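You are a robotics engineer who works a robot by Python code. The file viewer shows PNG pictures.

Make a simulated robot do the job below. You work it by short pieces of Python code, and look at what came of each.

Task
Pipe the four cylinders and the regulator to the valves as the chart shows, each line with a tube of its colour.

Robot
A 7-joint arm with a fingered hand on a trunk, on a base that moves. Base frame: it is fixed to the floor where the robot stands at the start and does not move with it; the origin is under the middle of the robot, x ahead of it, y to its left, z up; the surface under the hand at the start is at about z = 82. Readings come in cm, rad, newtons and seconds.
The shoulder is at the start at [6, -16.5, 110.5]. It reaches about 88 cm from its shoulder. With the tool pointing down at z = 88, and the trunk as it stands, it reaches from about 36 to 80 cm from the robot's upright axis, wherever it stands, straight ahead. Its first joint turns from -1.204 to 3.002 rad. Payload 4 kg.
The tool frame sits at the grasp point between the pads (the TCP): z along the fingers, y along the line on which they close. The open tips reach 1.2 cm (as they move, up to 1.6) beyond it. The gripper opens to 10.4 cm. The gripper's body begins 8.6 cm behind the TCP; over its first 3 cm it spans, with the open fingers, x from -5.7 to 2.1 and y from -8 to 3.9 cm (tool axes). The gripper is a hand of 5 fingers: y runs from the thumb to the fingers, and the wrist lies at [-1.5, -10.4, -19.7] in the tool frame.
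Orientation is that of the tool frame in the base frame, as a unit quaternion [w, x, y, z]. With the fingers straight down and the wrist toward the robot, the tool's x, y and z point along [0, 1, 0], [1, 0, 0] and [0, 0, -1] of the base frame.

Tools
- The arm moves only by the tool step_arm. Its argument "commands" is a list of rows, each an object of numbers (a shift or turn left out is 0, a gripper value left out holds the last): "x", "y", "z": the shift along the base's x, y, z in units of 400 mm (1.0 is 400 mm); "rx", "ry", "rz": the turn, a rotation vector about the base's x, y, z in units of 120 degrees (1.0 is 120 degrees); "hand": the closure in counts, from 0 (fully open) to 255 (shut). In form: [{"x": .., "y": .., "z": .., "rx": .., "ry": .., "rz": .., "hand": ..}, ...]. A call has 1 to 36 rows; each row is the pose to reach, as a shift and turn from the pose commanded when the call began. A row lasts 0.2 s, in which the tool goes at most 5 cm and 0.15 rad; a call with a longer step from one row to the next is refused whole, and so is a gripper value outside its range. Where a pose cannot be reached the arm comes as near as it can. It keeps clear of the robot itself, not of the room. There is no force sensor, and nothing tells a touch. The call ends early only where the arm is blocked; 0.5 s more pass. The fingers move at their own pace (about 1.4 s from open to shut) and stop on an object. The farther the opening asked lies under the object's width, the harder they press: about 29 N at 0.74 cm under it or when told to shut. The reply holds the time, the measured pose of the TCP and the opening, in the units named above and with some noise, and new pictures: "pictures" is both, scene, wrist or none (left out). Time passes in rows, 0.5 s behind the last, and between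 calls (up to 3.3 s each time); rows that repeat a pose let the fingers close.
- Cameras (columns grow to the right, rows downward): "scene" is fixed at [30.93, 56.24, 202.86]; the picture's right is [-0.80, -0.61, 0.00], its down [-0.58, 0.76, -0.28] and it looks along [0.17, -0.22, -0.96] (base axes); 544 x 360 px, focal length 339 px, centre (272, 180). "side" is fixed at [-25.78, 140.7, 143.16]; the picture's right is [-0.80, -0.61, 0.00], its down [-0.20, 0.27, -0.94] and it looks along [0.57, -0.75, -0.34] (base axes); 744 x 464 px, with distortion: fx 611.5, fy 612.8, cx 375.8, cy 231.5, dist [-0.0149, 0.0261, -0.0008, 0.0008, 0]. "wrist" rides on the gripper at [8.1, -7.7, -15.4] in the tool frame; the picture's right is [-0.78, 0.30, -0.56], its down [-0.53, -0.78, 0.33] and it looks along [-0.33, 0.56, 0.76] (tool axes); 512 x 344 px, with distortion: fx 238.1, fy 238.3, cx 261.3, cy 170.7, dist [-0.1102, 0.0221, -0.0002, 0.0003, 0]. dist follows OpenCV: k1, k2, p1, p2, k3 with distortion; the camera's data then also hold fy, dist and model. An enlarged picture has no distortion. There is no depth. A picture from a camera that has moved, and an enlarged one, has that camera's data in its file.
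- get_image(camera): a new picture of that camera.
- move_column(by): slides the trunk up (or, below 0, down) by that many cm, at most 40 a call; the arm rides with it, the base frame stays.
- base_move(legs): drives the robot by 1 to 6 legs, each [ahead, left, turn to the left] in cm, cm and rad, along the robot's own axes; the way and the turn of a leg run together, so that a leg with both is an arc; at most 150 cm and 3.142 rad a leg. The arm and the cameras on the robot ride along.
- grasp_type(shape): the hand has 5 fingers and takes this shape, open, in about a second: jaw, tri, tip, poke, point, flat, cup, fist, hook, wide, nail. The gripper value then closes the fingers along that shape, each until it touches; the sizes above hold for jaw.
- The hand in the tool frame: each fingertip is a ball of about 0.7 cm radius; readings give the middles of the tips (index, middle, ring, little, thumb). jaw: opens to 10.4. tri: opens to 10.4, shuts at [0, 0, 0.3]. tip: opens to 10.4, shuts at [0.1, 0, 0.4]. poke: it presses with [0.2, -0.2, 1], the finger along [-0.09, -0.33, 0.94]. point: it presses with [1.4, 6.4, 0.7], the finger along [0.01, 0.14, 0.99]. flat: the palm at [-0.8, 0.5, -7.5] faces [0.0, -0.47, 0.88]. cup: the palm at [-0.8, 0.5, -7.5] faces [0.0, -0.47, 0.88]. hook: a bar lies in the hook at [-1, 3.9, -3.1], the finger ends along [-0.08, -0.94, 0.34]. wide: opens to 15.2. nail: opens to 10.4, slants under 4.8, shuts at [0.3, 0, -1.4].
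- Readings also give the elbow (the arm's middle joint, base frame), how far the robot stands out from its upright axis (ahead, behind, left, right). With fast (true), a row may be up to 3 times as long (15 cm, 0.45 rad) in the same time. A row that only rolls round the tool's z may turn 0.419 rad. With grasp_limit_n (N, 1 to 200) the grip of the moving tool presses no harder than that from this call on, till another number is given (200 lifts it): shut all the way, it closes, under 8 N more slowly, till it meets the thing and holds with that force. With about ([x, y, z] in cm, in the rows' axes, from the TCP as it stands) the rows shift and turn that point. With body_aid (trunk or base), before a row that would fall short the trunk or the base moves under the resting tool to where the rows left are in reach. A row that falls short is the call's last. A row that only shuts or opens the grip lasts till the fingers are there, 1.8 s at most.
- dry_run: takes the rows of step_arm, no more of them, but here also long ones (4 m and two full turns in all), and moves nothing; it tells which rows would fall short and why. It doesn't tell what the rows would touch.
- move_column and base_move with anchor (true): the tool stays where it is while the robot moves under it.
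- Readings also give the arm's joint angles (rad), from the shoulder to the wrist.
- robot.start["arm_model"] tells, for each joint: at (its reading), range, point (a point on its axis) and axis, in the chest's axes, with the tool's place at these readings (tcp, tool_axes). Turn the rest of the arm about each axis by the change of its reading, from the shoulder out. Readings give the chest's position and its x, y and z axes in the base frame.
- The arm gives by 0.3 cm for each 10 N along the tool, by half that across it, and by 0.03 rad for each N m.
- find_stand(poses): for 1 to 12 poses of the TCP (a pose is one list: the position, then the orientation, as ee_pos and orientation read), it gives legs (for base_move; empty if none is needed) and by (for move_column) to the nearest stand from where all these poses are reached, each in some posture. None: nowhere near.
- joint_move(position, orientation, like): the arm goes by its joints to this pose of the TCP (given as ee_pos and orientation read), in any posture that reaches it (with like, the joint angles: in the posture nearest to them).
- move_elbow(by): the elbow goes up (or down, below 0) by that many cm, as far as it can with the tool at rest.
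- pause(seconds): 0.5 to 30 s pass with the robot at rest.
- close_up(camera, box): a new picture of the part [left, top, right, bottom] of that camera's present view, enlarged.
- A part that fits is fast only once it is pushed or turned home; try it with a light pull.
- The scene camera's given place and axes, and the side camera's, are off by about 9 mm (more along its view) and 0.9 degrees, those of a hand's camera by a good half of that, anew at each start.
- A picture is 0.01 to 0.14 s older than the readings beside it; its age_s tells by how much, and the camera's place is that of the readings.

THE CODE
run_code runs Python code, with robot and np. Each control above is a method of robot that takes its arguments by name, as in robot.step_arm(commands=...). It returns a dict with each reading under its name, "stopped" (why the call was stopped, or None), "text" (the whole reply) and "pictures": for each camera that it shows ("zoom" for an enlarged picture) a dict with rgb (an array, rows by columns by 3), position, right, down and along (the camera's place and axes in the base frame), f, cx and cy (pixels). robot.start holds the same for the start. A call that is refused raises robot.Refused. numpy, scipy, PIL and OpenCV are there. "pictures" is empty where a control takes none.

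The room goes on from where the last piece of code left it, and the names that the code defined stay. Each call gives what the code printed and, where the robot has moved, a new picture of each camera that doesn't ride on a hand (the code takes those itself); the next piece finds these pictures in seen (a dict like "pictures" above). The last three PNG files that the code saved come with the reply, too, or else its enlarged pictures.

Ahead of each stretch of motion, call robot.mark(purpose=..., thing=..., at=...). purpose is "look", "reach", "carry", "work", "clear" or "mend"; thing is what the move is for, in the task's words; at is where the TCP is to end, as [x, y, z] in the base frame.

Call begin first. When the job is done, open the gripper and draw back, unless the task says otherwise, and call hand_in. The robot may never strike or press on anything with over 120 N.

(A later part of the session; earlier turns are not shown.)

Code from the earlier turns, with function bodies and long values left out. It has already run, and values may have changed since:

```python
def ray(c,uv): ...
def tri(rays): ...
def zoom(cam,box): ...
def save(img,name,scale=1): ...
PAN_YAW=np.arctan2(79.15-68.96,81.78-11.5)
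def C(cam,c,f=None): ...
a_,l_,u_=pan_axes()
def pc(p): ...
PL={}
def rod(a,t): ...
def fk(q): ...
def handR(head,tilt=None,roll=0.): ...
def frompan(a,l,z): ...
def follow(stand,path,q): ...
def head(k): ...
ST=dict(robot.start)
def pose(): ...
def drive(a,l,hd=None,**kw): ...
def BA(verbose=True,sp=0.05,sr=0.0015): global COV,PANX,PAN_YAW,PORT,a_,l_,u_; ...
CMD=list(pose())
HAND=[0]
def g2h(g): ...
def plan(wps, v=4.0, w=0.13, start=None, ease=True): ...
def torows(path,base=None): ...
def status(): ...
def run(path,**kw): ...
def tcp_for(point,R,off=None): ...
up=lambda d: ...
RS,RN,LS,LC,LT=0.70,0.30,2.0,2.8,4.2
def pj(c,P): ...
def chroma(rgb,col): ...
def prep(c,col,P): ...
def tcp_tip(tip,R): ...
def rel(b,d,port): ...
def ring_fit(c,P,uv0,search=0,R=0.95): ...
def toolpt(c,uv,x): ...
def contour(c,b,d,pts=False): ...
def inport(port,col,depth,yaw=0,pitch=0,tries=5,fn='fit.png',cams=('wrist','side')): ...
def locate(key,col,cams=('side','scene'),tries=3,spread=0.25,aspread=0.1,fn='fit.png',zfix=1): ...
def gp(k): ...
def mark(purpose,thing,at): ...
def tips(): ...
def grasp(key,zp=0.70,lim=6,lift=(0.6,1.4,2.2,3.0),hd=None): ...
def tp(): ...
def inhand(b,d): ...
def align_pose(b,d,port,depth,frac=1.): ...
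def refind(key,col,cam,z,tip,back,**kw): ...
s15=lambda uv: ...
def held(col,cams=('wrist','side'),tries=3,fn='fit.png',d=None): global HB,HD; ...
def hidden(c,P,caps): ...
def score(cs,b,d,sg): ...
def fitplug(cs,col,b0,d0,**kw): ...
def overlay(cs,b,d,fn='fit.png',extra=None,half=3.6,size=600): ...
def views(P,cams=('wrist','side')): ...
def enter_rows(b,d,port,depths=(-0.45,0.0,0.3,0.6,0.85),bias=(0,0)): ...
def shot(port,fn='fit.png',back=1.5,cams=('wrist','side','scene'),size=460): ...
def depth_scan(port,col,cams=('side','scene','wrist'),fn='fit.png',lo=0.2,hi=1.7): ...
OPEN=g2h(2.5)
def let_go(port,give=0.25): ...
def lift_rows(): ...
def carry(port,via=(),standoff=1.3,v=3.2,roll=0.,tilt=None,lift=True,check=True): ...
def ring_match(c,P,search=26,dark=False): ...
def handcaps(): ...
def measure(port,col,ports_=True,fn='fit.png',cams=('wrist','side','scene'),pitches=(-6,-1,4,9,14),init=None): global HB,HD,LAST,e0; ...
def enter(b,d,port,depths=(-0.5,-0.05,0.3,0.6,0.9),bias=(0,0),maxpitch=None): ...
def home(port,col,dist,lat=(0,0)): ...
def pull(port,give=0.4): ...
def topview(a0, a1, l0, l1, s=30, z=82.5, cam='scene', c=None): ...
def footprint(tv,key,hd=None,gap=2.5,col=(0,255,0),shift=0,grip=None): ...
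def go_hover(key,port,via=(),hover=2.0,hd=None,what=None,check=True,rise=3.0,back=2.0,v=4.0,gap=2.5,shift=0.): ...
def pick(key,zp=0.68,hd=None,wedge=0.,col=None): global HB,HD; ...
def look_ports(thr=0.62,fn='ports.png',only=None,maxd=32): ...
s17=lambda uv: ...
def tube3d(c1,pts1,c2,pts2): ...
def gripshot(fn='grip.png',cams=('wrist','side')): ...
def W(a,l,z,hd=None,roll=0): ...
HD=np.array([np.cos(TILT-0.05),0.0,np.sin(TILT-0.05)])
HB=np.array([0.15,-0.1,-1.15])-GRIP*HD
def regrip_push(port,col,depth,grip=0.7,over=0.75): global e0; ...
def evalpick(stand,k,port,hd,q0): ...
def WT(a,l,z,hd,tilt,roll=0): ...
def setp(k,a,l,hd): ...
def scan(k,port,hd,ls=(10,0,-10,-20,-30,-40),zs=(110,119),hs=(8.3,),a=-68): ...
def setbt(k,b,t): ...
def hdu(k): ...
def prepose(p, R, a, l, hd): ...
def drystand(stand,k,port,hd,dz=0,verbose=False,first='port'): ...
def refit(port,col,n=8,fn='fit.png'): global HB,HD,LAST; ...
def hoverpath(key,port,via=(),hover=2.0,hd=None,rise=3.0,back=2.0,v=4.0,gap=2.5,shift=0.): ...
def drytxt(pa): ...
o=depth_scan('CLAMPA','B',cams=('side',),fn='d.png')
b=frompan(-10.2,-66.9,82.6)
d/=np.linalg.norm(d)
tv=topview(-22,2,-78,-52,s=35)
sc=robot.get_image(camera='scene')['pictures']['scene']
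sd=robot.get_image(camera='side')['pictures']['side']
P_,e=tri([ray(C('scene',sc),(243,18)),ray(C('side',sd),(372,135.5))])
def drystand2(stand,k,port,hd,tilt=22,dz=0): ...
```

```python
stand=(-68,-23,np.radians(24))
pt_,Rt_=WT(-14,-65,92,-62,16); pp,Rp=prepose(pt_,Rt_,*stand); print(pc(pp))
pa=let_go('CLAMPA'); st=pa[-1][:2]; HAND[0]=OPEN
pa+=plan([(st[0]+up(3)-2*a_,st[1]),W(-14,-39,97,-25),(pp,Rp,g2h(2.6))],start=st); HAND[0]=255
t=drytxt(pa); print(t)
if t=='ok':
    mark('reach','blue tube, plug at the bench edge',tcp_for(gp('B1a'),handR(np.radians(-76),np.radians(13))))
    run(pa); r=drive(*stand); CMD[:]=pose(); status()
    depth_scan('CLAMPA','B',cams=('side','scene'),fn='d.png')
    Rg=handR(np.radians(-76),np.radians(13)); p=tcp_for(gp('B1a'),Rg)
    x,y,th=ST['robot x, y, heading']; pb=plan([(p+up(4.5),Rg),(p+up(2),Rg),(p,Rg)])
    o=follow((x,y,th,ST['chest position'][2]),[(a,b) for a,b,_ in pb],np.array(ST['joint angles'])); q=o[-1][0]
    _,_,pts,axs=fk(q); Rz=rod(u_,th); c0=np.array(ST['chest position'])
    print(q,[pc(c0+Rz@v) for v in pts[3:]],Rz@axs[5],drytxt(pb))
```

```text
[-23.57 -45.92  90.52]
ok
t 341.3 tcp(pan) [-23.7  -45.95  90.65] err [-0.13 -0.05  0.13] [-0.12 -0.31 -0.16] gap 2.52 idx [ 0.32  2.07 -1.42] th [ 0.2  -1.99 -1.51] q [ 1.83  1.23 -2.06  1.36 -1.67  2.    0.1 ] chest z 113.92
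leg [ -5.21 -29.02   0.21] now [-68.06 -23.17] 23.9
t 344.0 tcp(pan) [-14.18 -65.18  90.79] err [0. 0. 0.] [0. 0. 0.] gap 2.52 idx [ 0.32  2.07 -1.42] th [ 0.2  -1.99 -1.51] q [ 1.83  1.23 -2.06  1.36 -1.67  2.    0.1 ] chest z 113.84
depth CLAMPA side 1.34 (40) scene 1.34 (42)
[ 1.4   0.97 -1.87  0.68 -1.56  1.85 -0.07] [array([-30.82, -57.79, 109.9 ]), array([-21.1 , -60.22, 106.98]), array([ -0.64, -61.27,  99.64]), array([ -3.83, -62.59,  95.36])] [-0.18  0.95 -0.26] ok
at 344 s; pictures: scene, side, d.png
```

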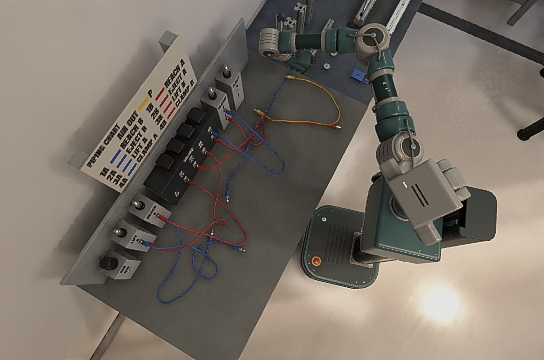

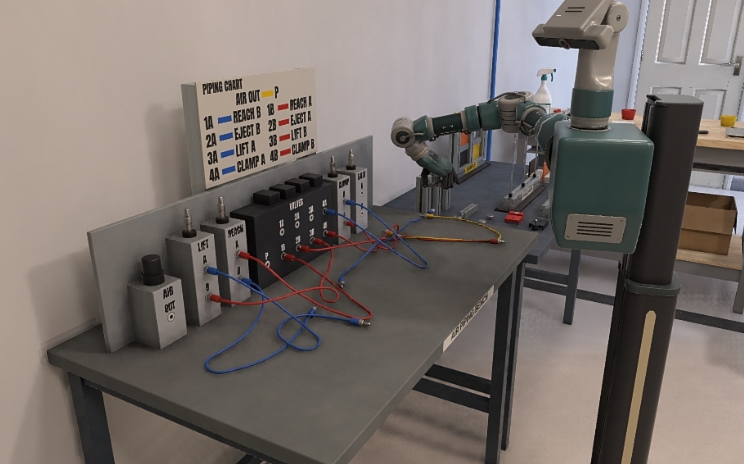

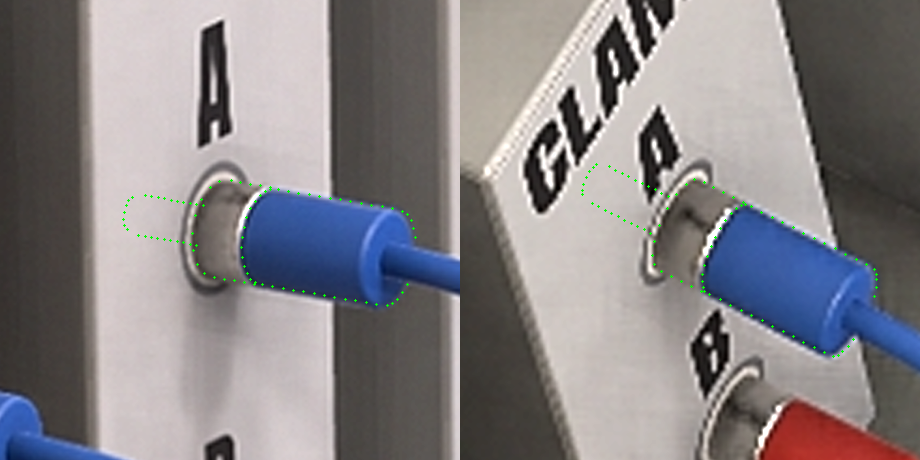

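```python
GRIP=0.85
Rg=handR(np.radians(-76),np.radians(13)); p=tcp_for(gp('B1a'),Rg)
run(plan([(p+up(4.5),Rg,g2h(2.5)),(p+up(2),Rg,g2h(2.5))]))
old=PL['B1a']
locate('B1a','B',cams=('wrist','side','scene'),zfix=None,tries=4,spread=0.1)
gripshot()
```

```text
t 345.8 tcp(pan) [-10.31 -68.07  82.86] err [ 0.03 -0.08  0.11] [-0.02  0.03 -0.1 ] gap 2.52 idx [ 0.32  2.07 -1.42] th [ 0.2  -1.99 -1.51] q [ 1.54  1.   -2.03  0.78 -1.48  1.85 -0.02] chest z 113.87
B1a score 82 back [-10.3  -66.9   82.29] head -82.0 pitch -1.9
at 346 s; pictures: scene, side, fit.png, grip.png
```

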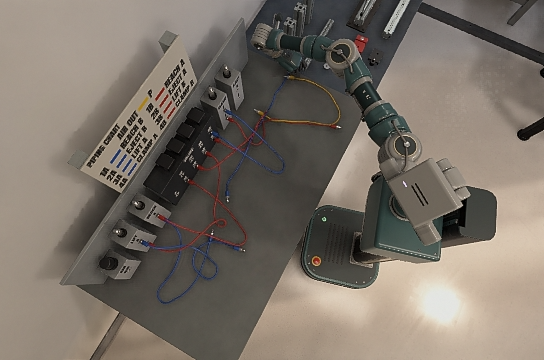

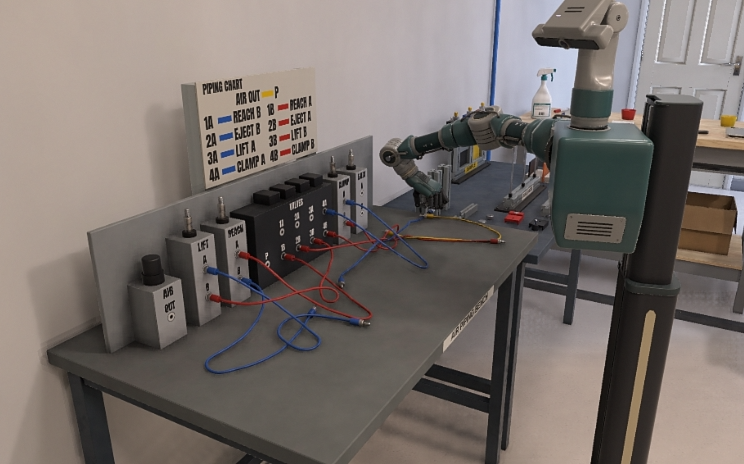

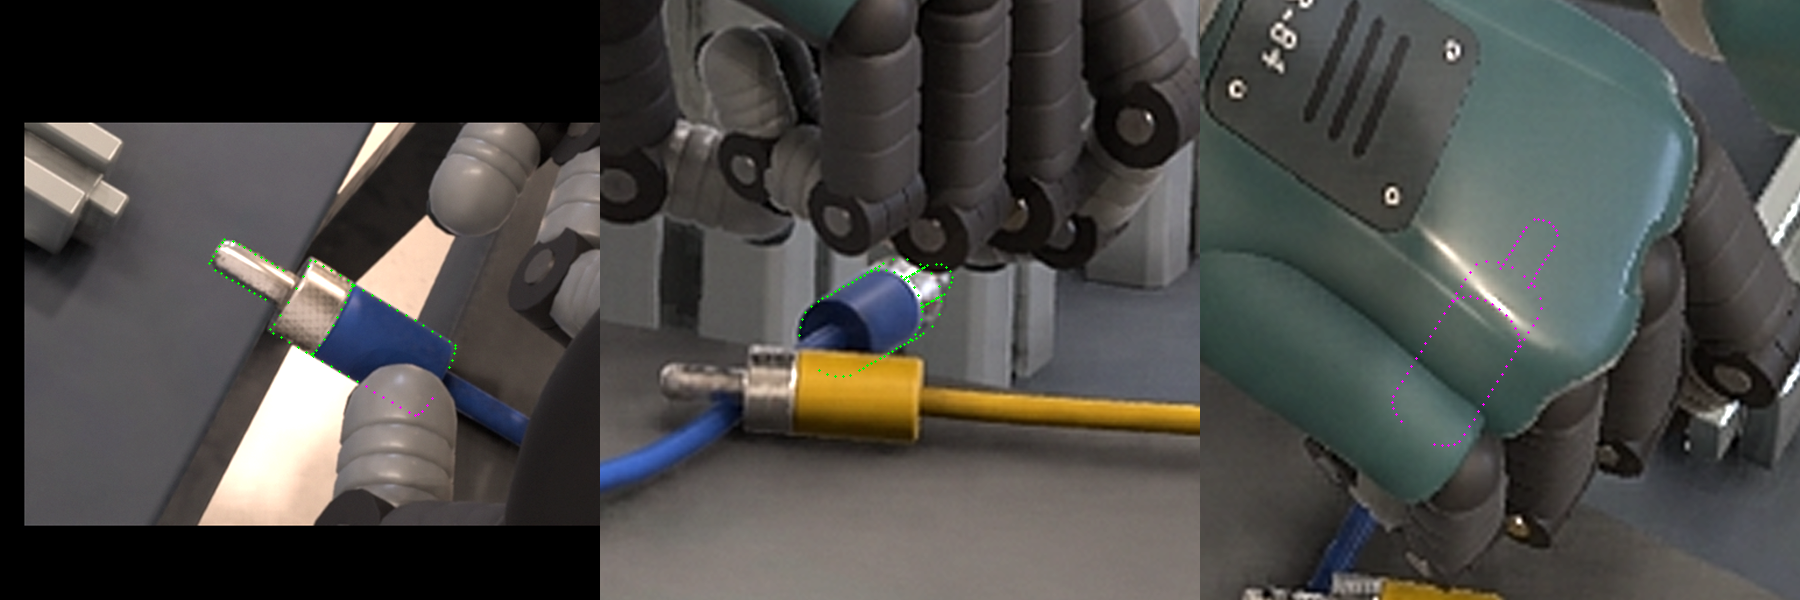

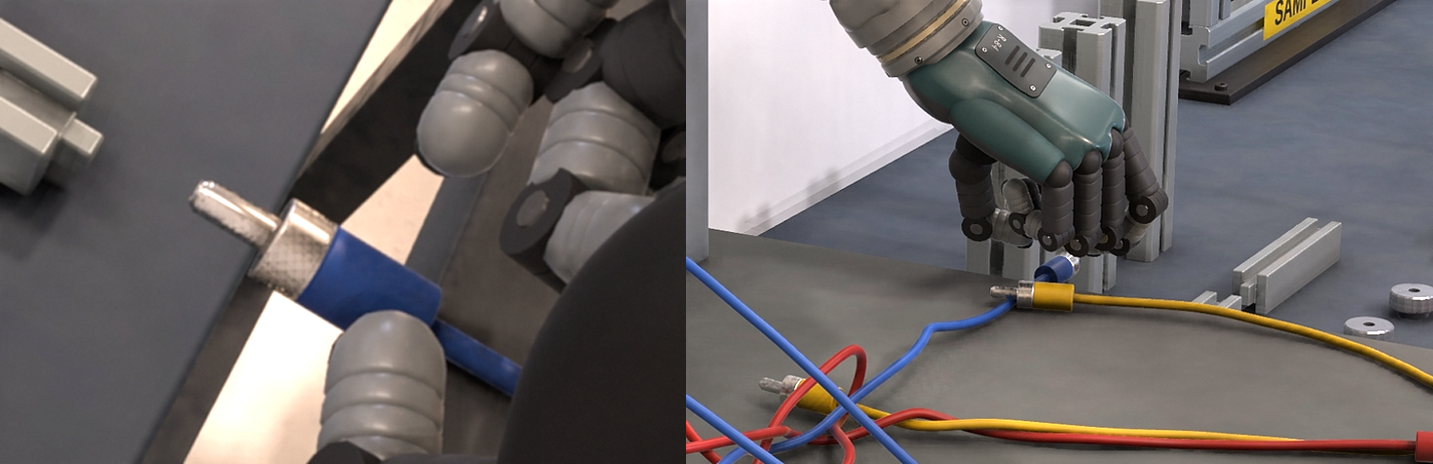

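```python
def pick2(key,hd,tilt,dz=0.,roll=0.,wedge=0.):
    global HB,HD
    CMD[:]=pose(); Rg=handR(np.radians(hd),np.radians(tilt),np.radians(roll)); p=tcp_for(gp(key)+up(dz),Rg); y=Rg[:,1]
    pa=plan([(p+up(0.9)-wedge*y,Rg),(p+0.6*wedge*y,Rg)],v=1.2)+[(p,Rg,255)]*4
    run(pa,grasp_limit_n=5); P=tips(); t=np.radians(tilt)-0.06
    HD=np.array([np.cos(t),0,np.sin(t)]); HB=np.array([0.2,-0.08,-1.28])-GRIP*HD; gripshot()
    return np.linalg.norm(P[0]-P[1])
dist=pick2('B1a',-78,10,dz=0.08)
```

```text
t 348.7 tcp(pan) [-10.56 -67.69  80.81] err [-0.16  0.06 -0.04] [ 0.06 -0.1  -0.17] gap 0.93 idx [ 0.38  0.98 -1.4 ] th [ 0.37 -1.45 -1.41] q [ 1.47  0.97 -2.    0.69 -1.42  1.83 -0.06] chest z 113.87
tips [-11.53 -67.89  82.25] [ -9.11 -67.72  82.27] dist 2.43
at 349 s; pictures: scene, side, grip.png
```

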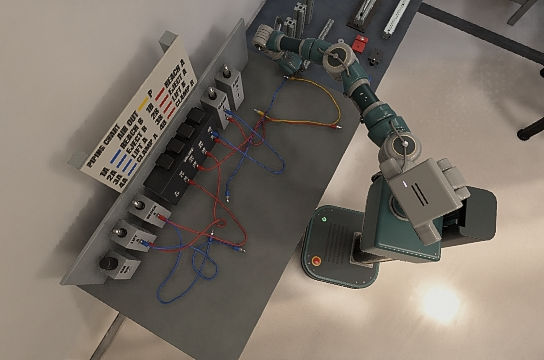

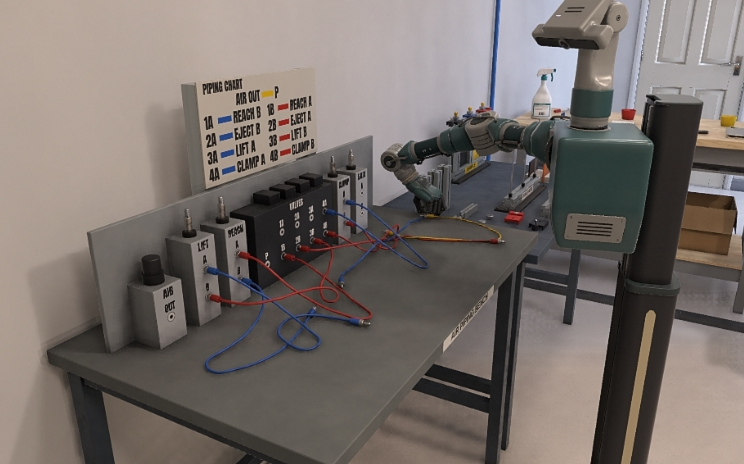

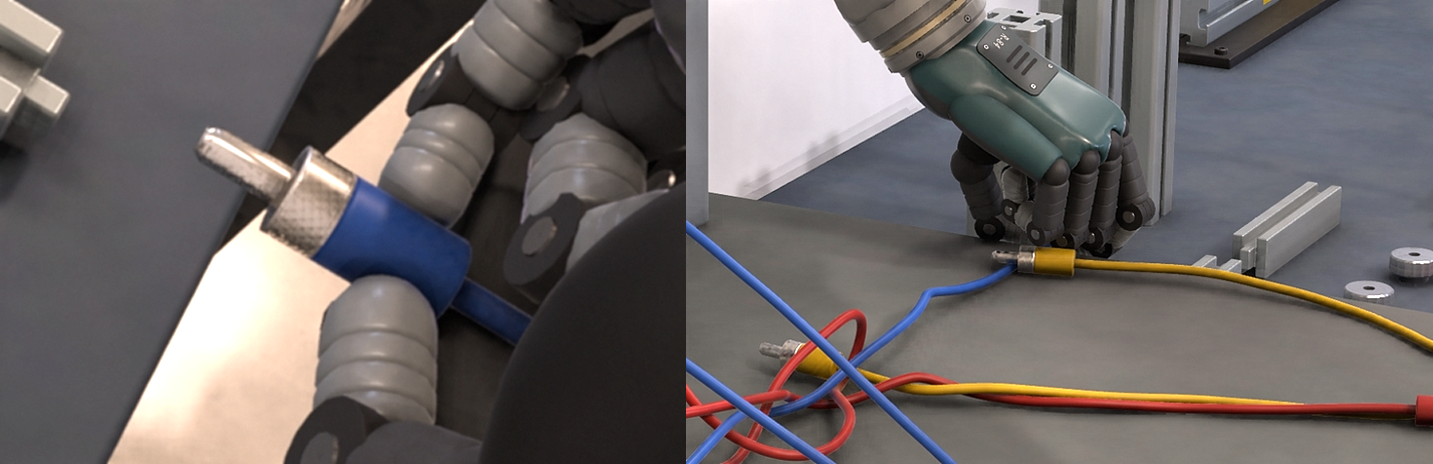

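```python
ok=carry('EJECTB',via=[WT(-8.5,-66.5,86.5,-74,11),WT(-11.5,-58,90,-45,15,3),WT(-10.5,-47,90.5,-5,17,8)],tilt=np.radians(17),roll=np.radians(10))
if ok:
    b,d=measure('EJECTB','B',pitches=(4,9,14,19,24))
    zs=zoom('side',[320,180,520,305]); save(np.clip(zs['rgb']*1.35,0,255),'zs.png',2)
```

```text
t 352.6 tcp(pan) [ -4.6  -42.76  85.46] err [-0.18 -0.03 -0.15] [0.24 0.2  0.16] gap 0.81 idx [ 0.38  0.98 -1.4 ] th [ 0.37 -1.45 -1.41] q [ 1.75  0.99 -2.06  1.7  -1.99  1.49 -0.4 ] chest z 113.98
tips [ -4.64 -43.98  86.71] [ -4.66 -41.59  87.15] dist 2.43
ports: EJECTA(0.07,-0.03;0.77) EJECTB(0.06,-0.03;0.55 no)
BA cost 33.4 n 120 panel [72.84 52.91] 8.25 87.49 +- [0.04 0.04 0.   0.08]
  cands [(52, array([-1.2 ,  0.16, -0.48])), (52, array([-1.2 ,  0.16, -0.48])), (52, array([-1.2 ,  0.15, -0.48])), (51, array([-1.2 ,  0.15, -0.48]))]
score 54 tip a,l,u [-1.2   0.16 -0.43]  yaw -1.4 pitch 3.6 in hand [ 0.41 -0.21 -1.33] [0.97 0.02 0.23]
at 353 s; pictures: scene, side, ports.png, fit.png, zs.png
```

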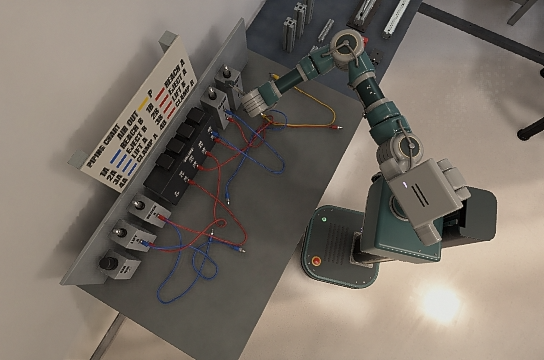

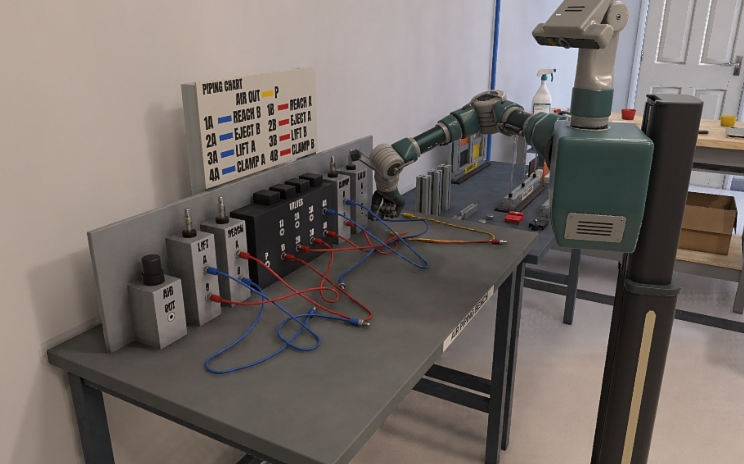

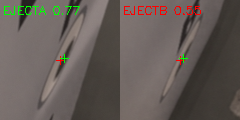

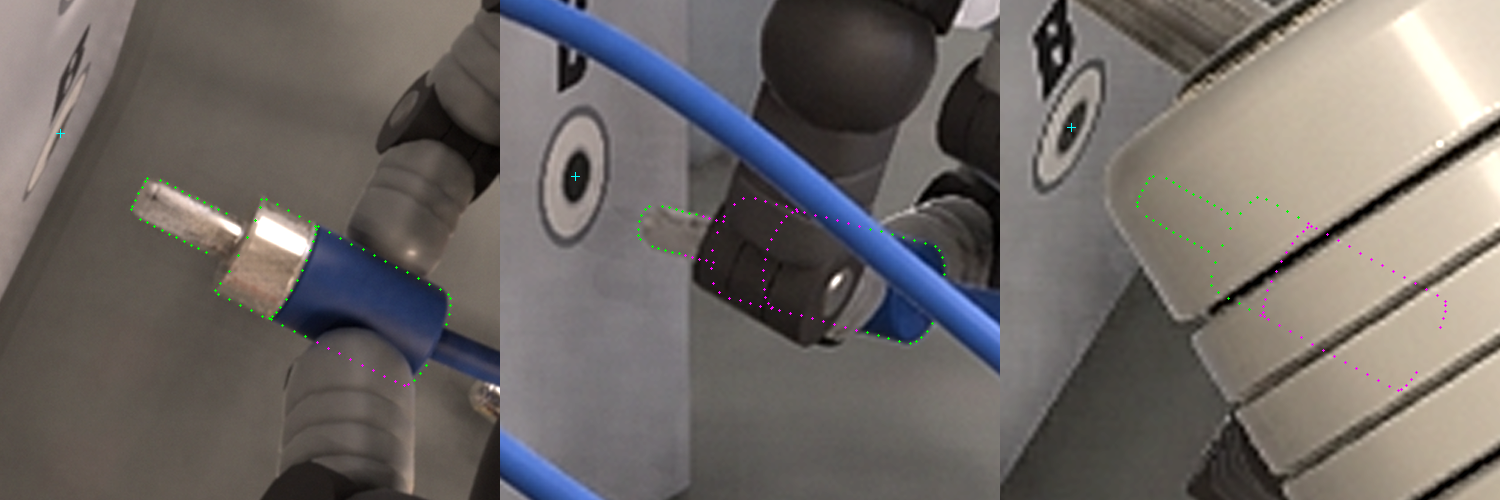

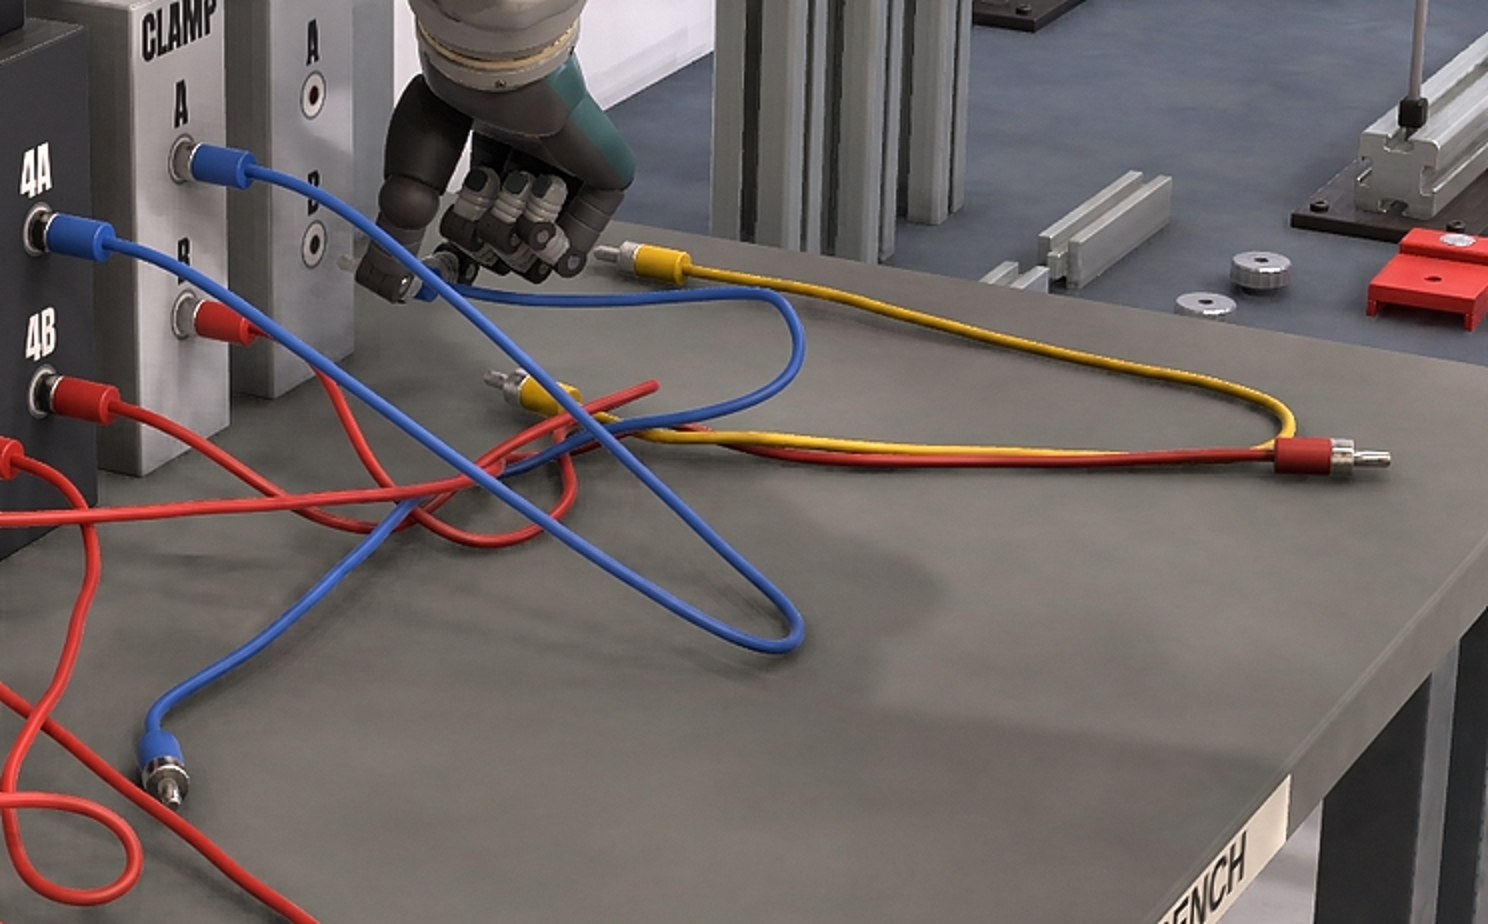

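```python
enter(b,d,'EJECTB',bias=(-0.02,0.02)); o=depth_scan('EJECTB','B',lo=-0.3)
```

```text
t 354.2 tcp(pan) [ -2.43 -43.1   86.01] err [-0.11 -0.1  -0.26] [ 0.44 -0.16  0.04] gap 0.75 idx [ 0.39  0.86 -1.39] th [ 0.22 -1.31 -1.48] q [ 1.75  0.98 -2.05  1.62 -1.99  1.47 -0.48] chest z 114.03
tips [ -2.44 -44.21  87.27] [ -2.68 -42.09  87.7 ] dist 2.18
give [ 0.06 -0.08 -0.11]
depth EJECTB side 0.66 (8) scene 0.39 (6) wrist 0.66 (21)
at 354 s; pictures: scene, side, fit.png
```

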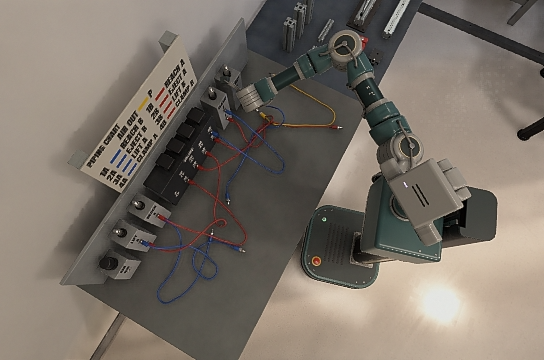

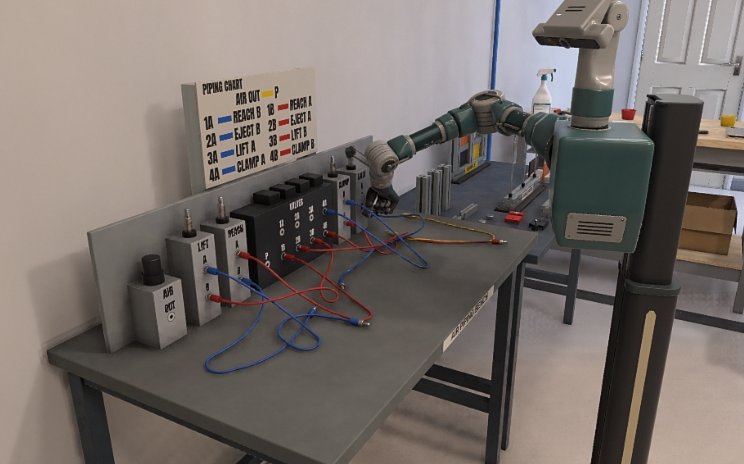

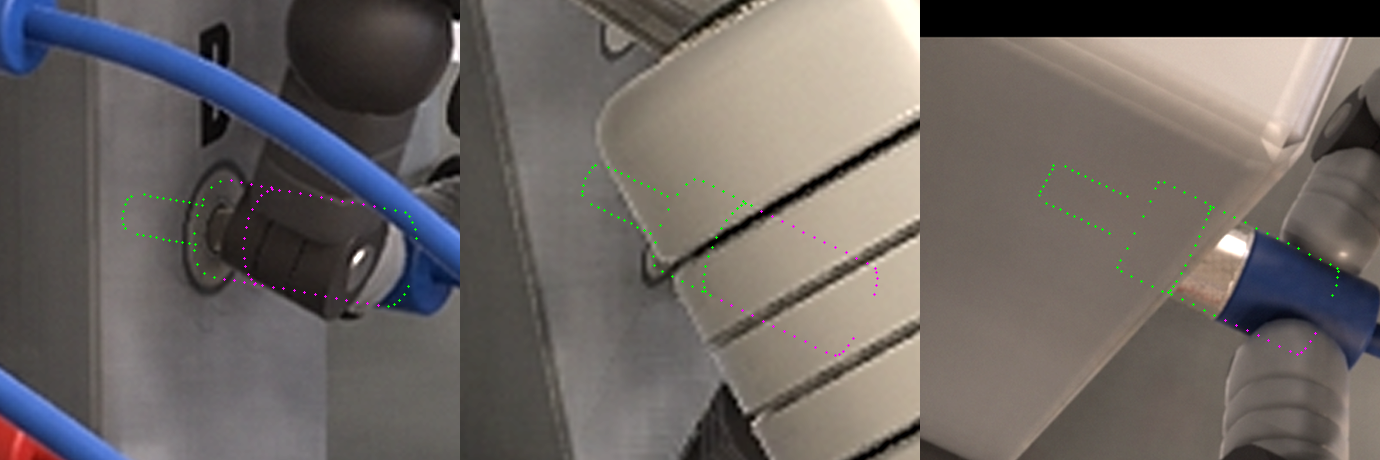

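```python
o,g=home('EJECTB','B',1.35,(0.05,0.1))
```

```text
t 355.5 tcp(pan) [ -1.63 -43.07  86.21] err [-0.66 -0.2  -0.16] [ 0.2   0.08 -0.09] gap 0.68 idx [ 0.39  0.86 -1.39] th [ 0.23 -1.28 -1.6 ] q [ 1.74  0.95 -2.05  1.58 -1.98  1.46 -0.5 ] chest z 114.03
tips [ -1.64 -44.17  87.48] [ -1.9  -42.1   88.01] dist 2.16
give [-0.49 -0.09 -0.01]
depth EJECTB side 1.40 (7) scene 0.20 (2) wrist 1.34 (3)
at 356 s; pictures: scene, side, fit.png
```

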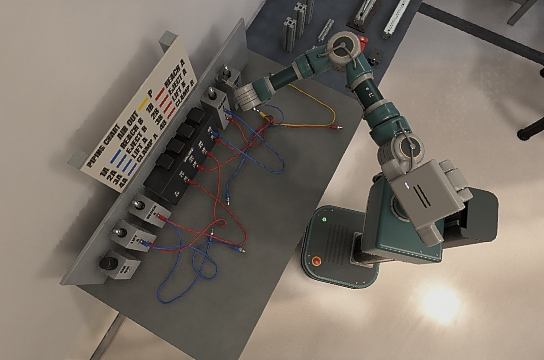

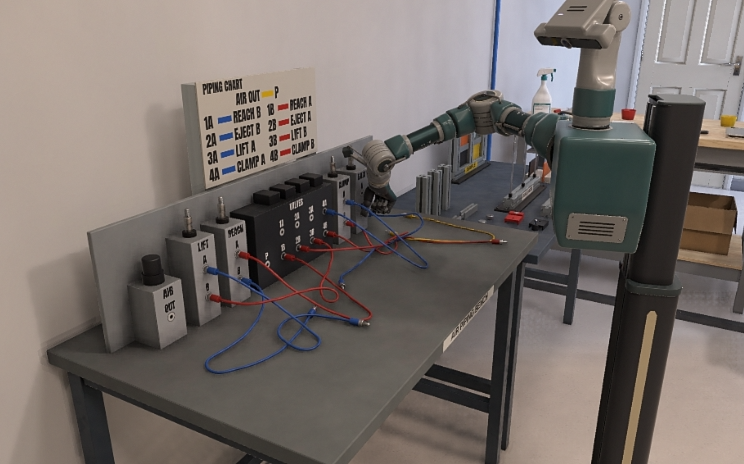

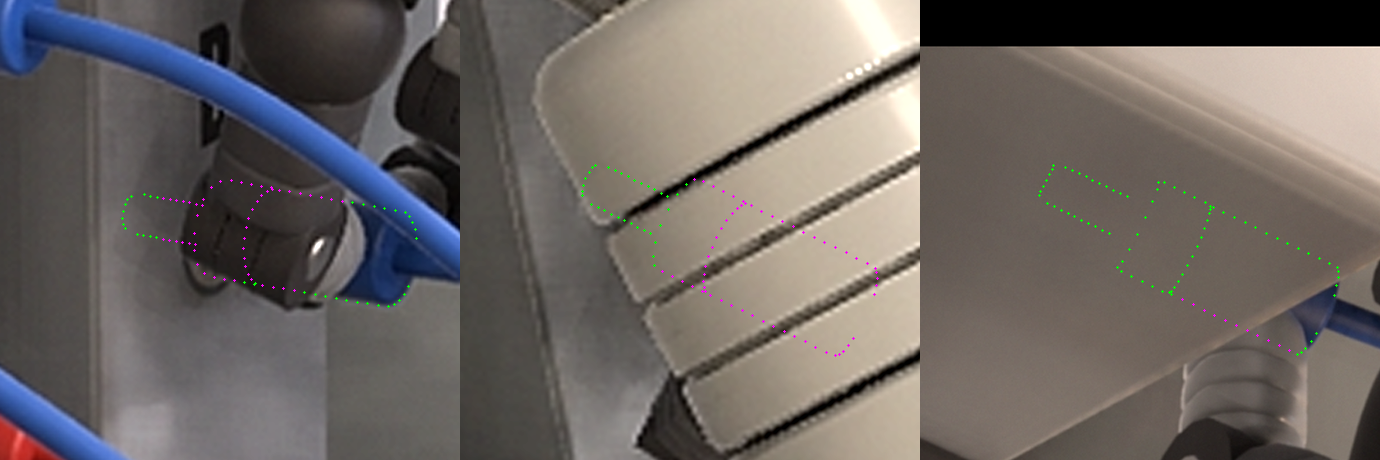

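```python
pull('EJECTB',0.5); o=depth_scan('EJECTB','B',cams=('side',),fn='d.png')
GRIP=0.8
locate('B1b','B',fn='f2.png')
tv=topview(-24,0,-24,2,s=35); footprint(tv,'B1b',gap=2.2); save(tv[0],'tv.png')
pa=hoverpath('B1b','EJECTB',via=[W(-13,-40,95,15,5),W(-16,-22,94,85)],rise=3.5,gap=2.2)
pb=plan([W(-14.5,-6,87.5,115),W(-12,-8,93,60),W(-6.3,-12,93.5),W(-1.5,-12,93.5)],start=pa[-1][:2]); print(drytxt(pa+pb))
```

```text
t 357.3 tcp(pan) [ -1.88 -42.94  86.3 ] err [-0.03  0.02 -0.07] [ 0.3  -0.06  0.14] gap 0.67 idx [ 0.4   0.81 -1.29] th [ 0.39 -1.37 -1.45] q [ 1.75  0.97 -2.05  1.61 -1.99  1.47 -0.49] chest z 113.93
give [0.16 0.03 0.08]
depth EJECTB side 1.46 (7)
B1b score 91 back [-14.06  -9.19  82.7 ] head 133.7 pitch 0.0
ok
at 358 s; pictures: scene, side, d.png, f2.png, tv.png
```

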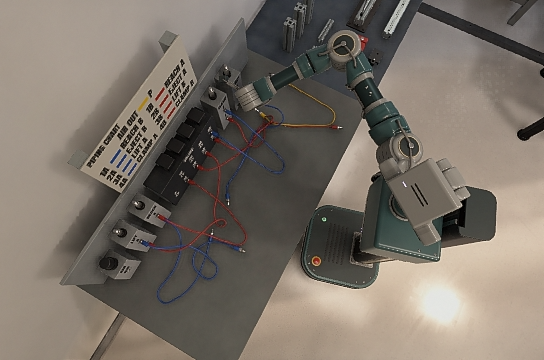

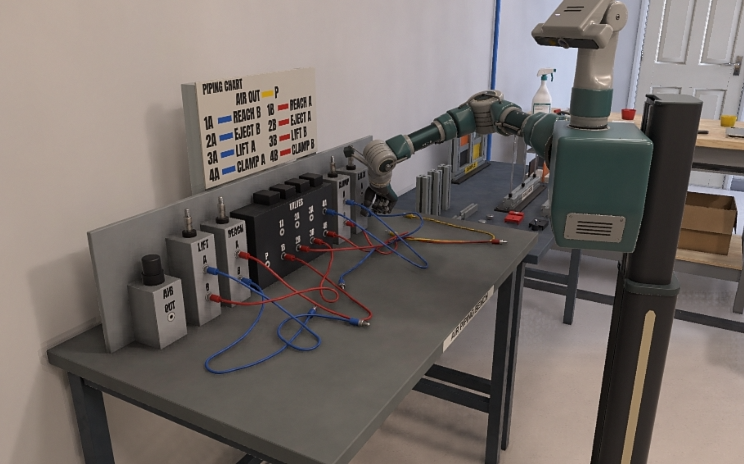

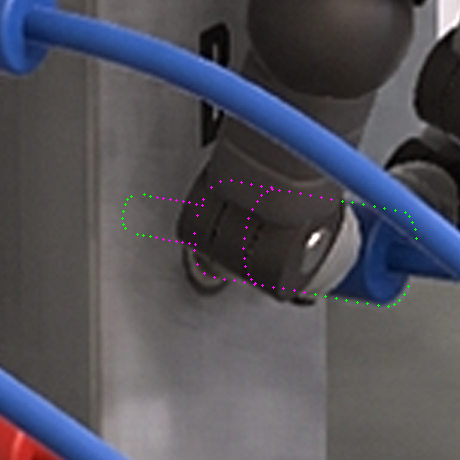

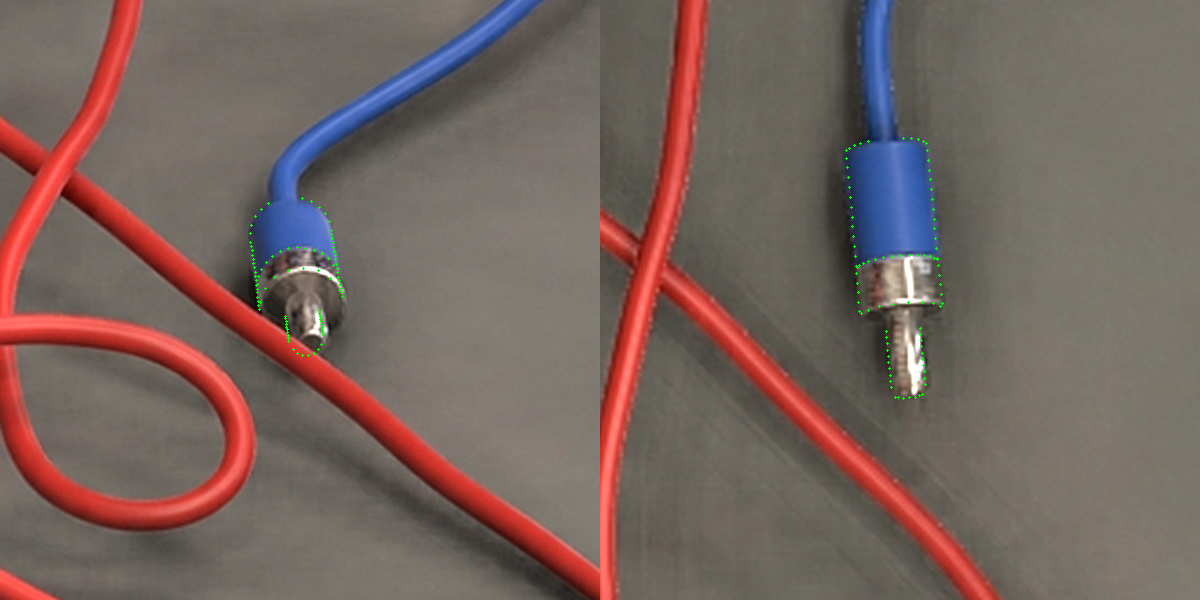

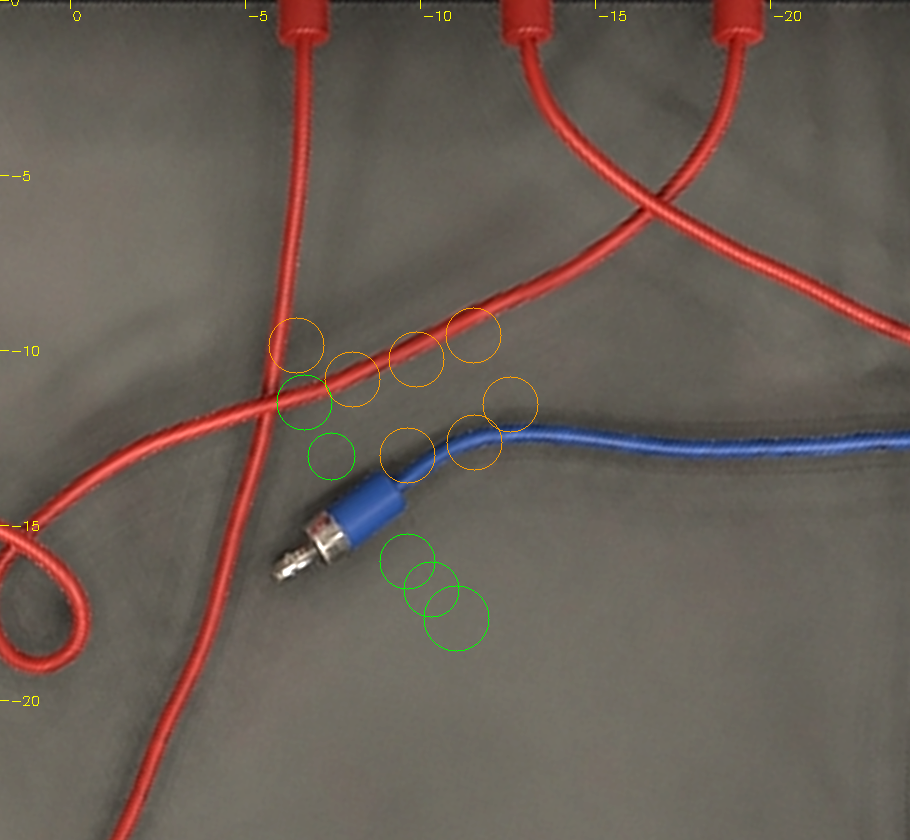

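```python
ok=go_hover('B1b','EJECTB',via=[W(-13,-40,95,15,5),W(-16.5,-22,94,85)],rise=3.5,gap=2.2,what='blue tube, second plug')
if ok:
    locate('B1b','B',cams=('wrist','side')); depth_scan('EJECTB','B',cams=('side','scene'),fn='d.png')
```

```text
t 364.4 tcp(pan) [-14.73  -8.42  83.  ] err [-0.06 -0.22 -0.25] [-0.1   0.12 -0.16] gap 2.24 idx [ 0.28  1.9  -1.33] th [ 0.2  -1.9  -1.56] q [ 1.72  0.64 -2.17  1.79 -2.11  0.39 -1.81] chest z 113.73
B1b score 89 back [-14.07  -9.11  82.7 ] head 135.2 pitch 0.0
depth EJECTB side 0.20 (4) scene 1.34 (44)
at 366 s; pictures: scene, side, fit.png, d.png
```

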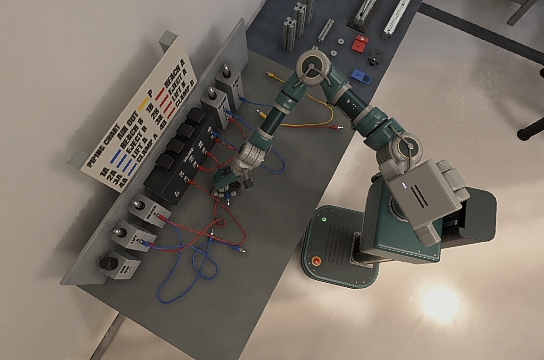

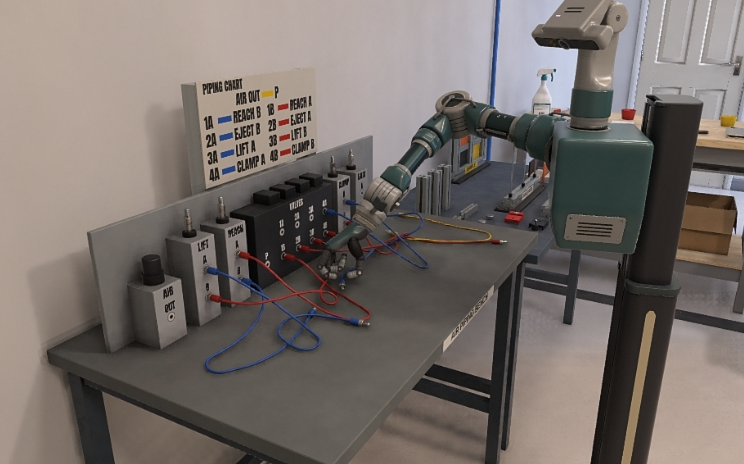

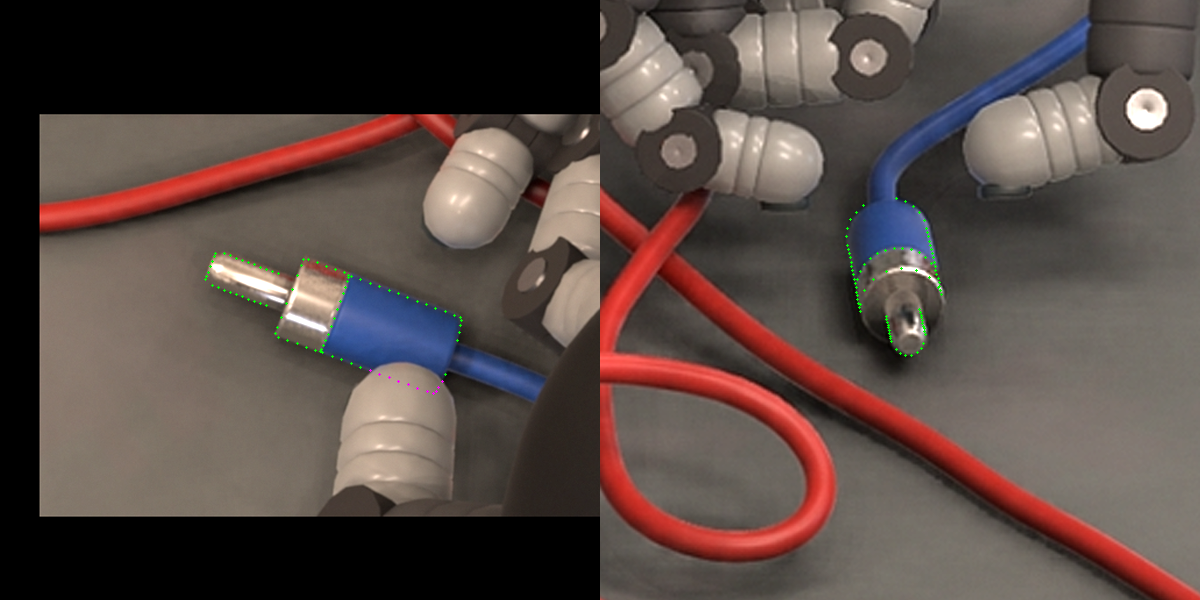

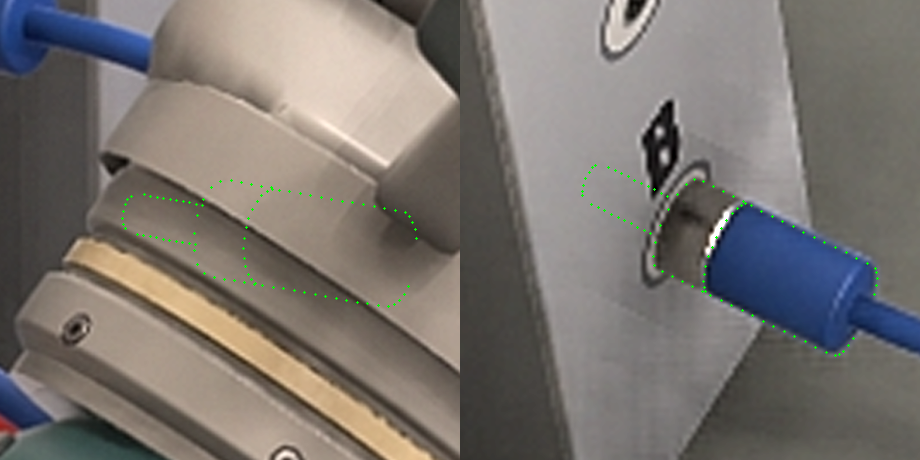

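```python
dist=pick('B1b',wedge=0.2,col='B')
```

```text
t 371.4 tcp(pan) [-14.48  -8.23  81.45] err [ 0.2  -0.06  0.22] [ 0.38 -0.46  0.12] gap 1.0 idx [ 0.43  1.08 -1.43] th [ 0.22 -1.43 -1.52] q [ 1.68  0.63 -2.17  1.75 -2.13  0.35 -1.83] chest z 113.73
tips [-13.55  -7.7   82.95] [-15.42  -9.4   82.93] dist 2.52
at 371 s; pictures: scene, side, grip.png
```

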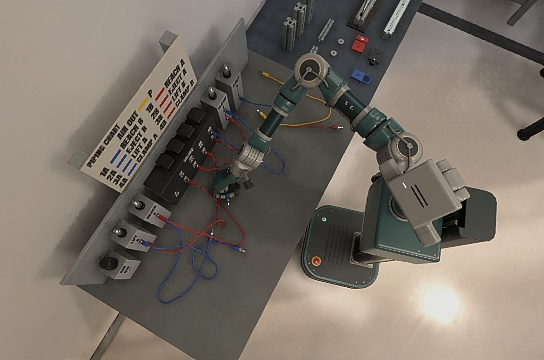

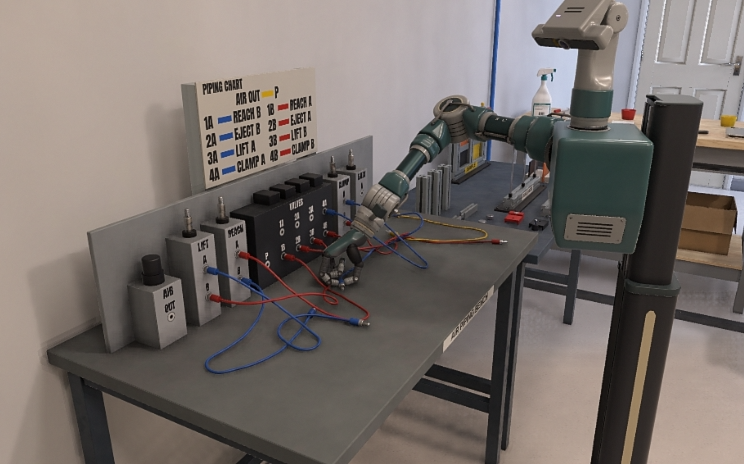

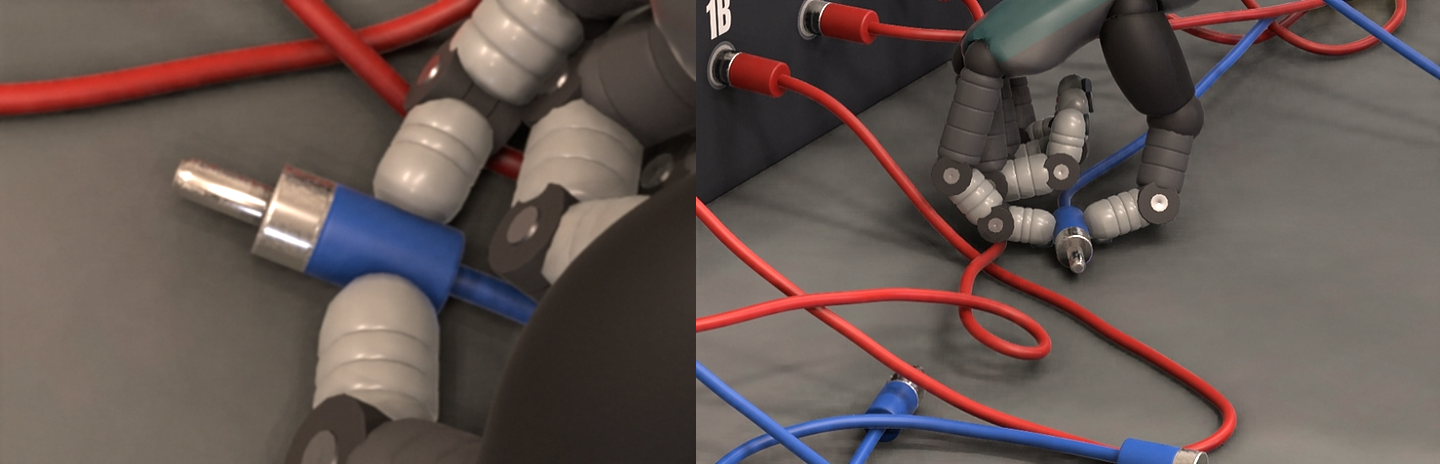

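```python
ok=carry('2A',via=[W(-15,-6,88.5,115),W(-13,-7.5,93.5,65)],v=2.8)
if ok:
    b,d=measure('2A','B',pitches=(-1,4,9,14,20))
    zs=zoom('side',[260,180,480,317]); save(np.clip(zs['rgb']*1.35,0,255),'zs.png',2)
```

```text
t 376.1 tcp(pan) [ -4.41 -11.89  92.05] err [-0.04  0.19  0.02] [-0.02  0.03  0.28] gap 0.69 idx [ 0.34  1.02 -1.47] th [ 0.36 -1.29 -1.53] q [ 1.68  0.13 -1.88  1.18 -1.87  1.89 -0.19] chest z 113.81
tips [ -4.64 -12.91  93.54] [ -4.66 -10.6   93.6 ] dist 2.31
ports: 1A(-0.08,-0.08;0.87) 2A(-0.09,-0.03;0.86) 3A(-0.11,0.01;0.85)
BA cost 35.8 n 123 panel [72.84 52.9 ] 8.25 87.49 +- [0.04 0.04 0.   0.08]
  cands [(72, array([-1.37,  0.47, -0.12])), (72, array([-1.37,  0.47, -0.11])), (56, array([-1.33,  0.56,  0.33])), (55, array([-1.33,  0.72,  0.38]))]
score 73 tip a,l,u [-1.37  0.47 -0.11]  yaw 2.5 pitch 0.6 in hand [ 0.22 -0.17 -1.21] [ 0.93 -0.04  0.36]
at 376 s; pictures: scene, side, ports.png, fit.png, zs.png
```

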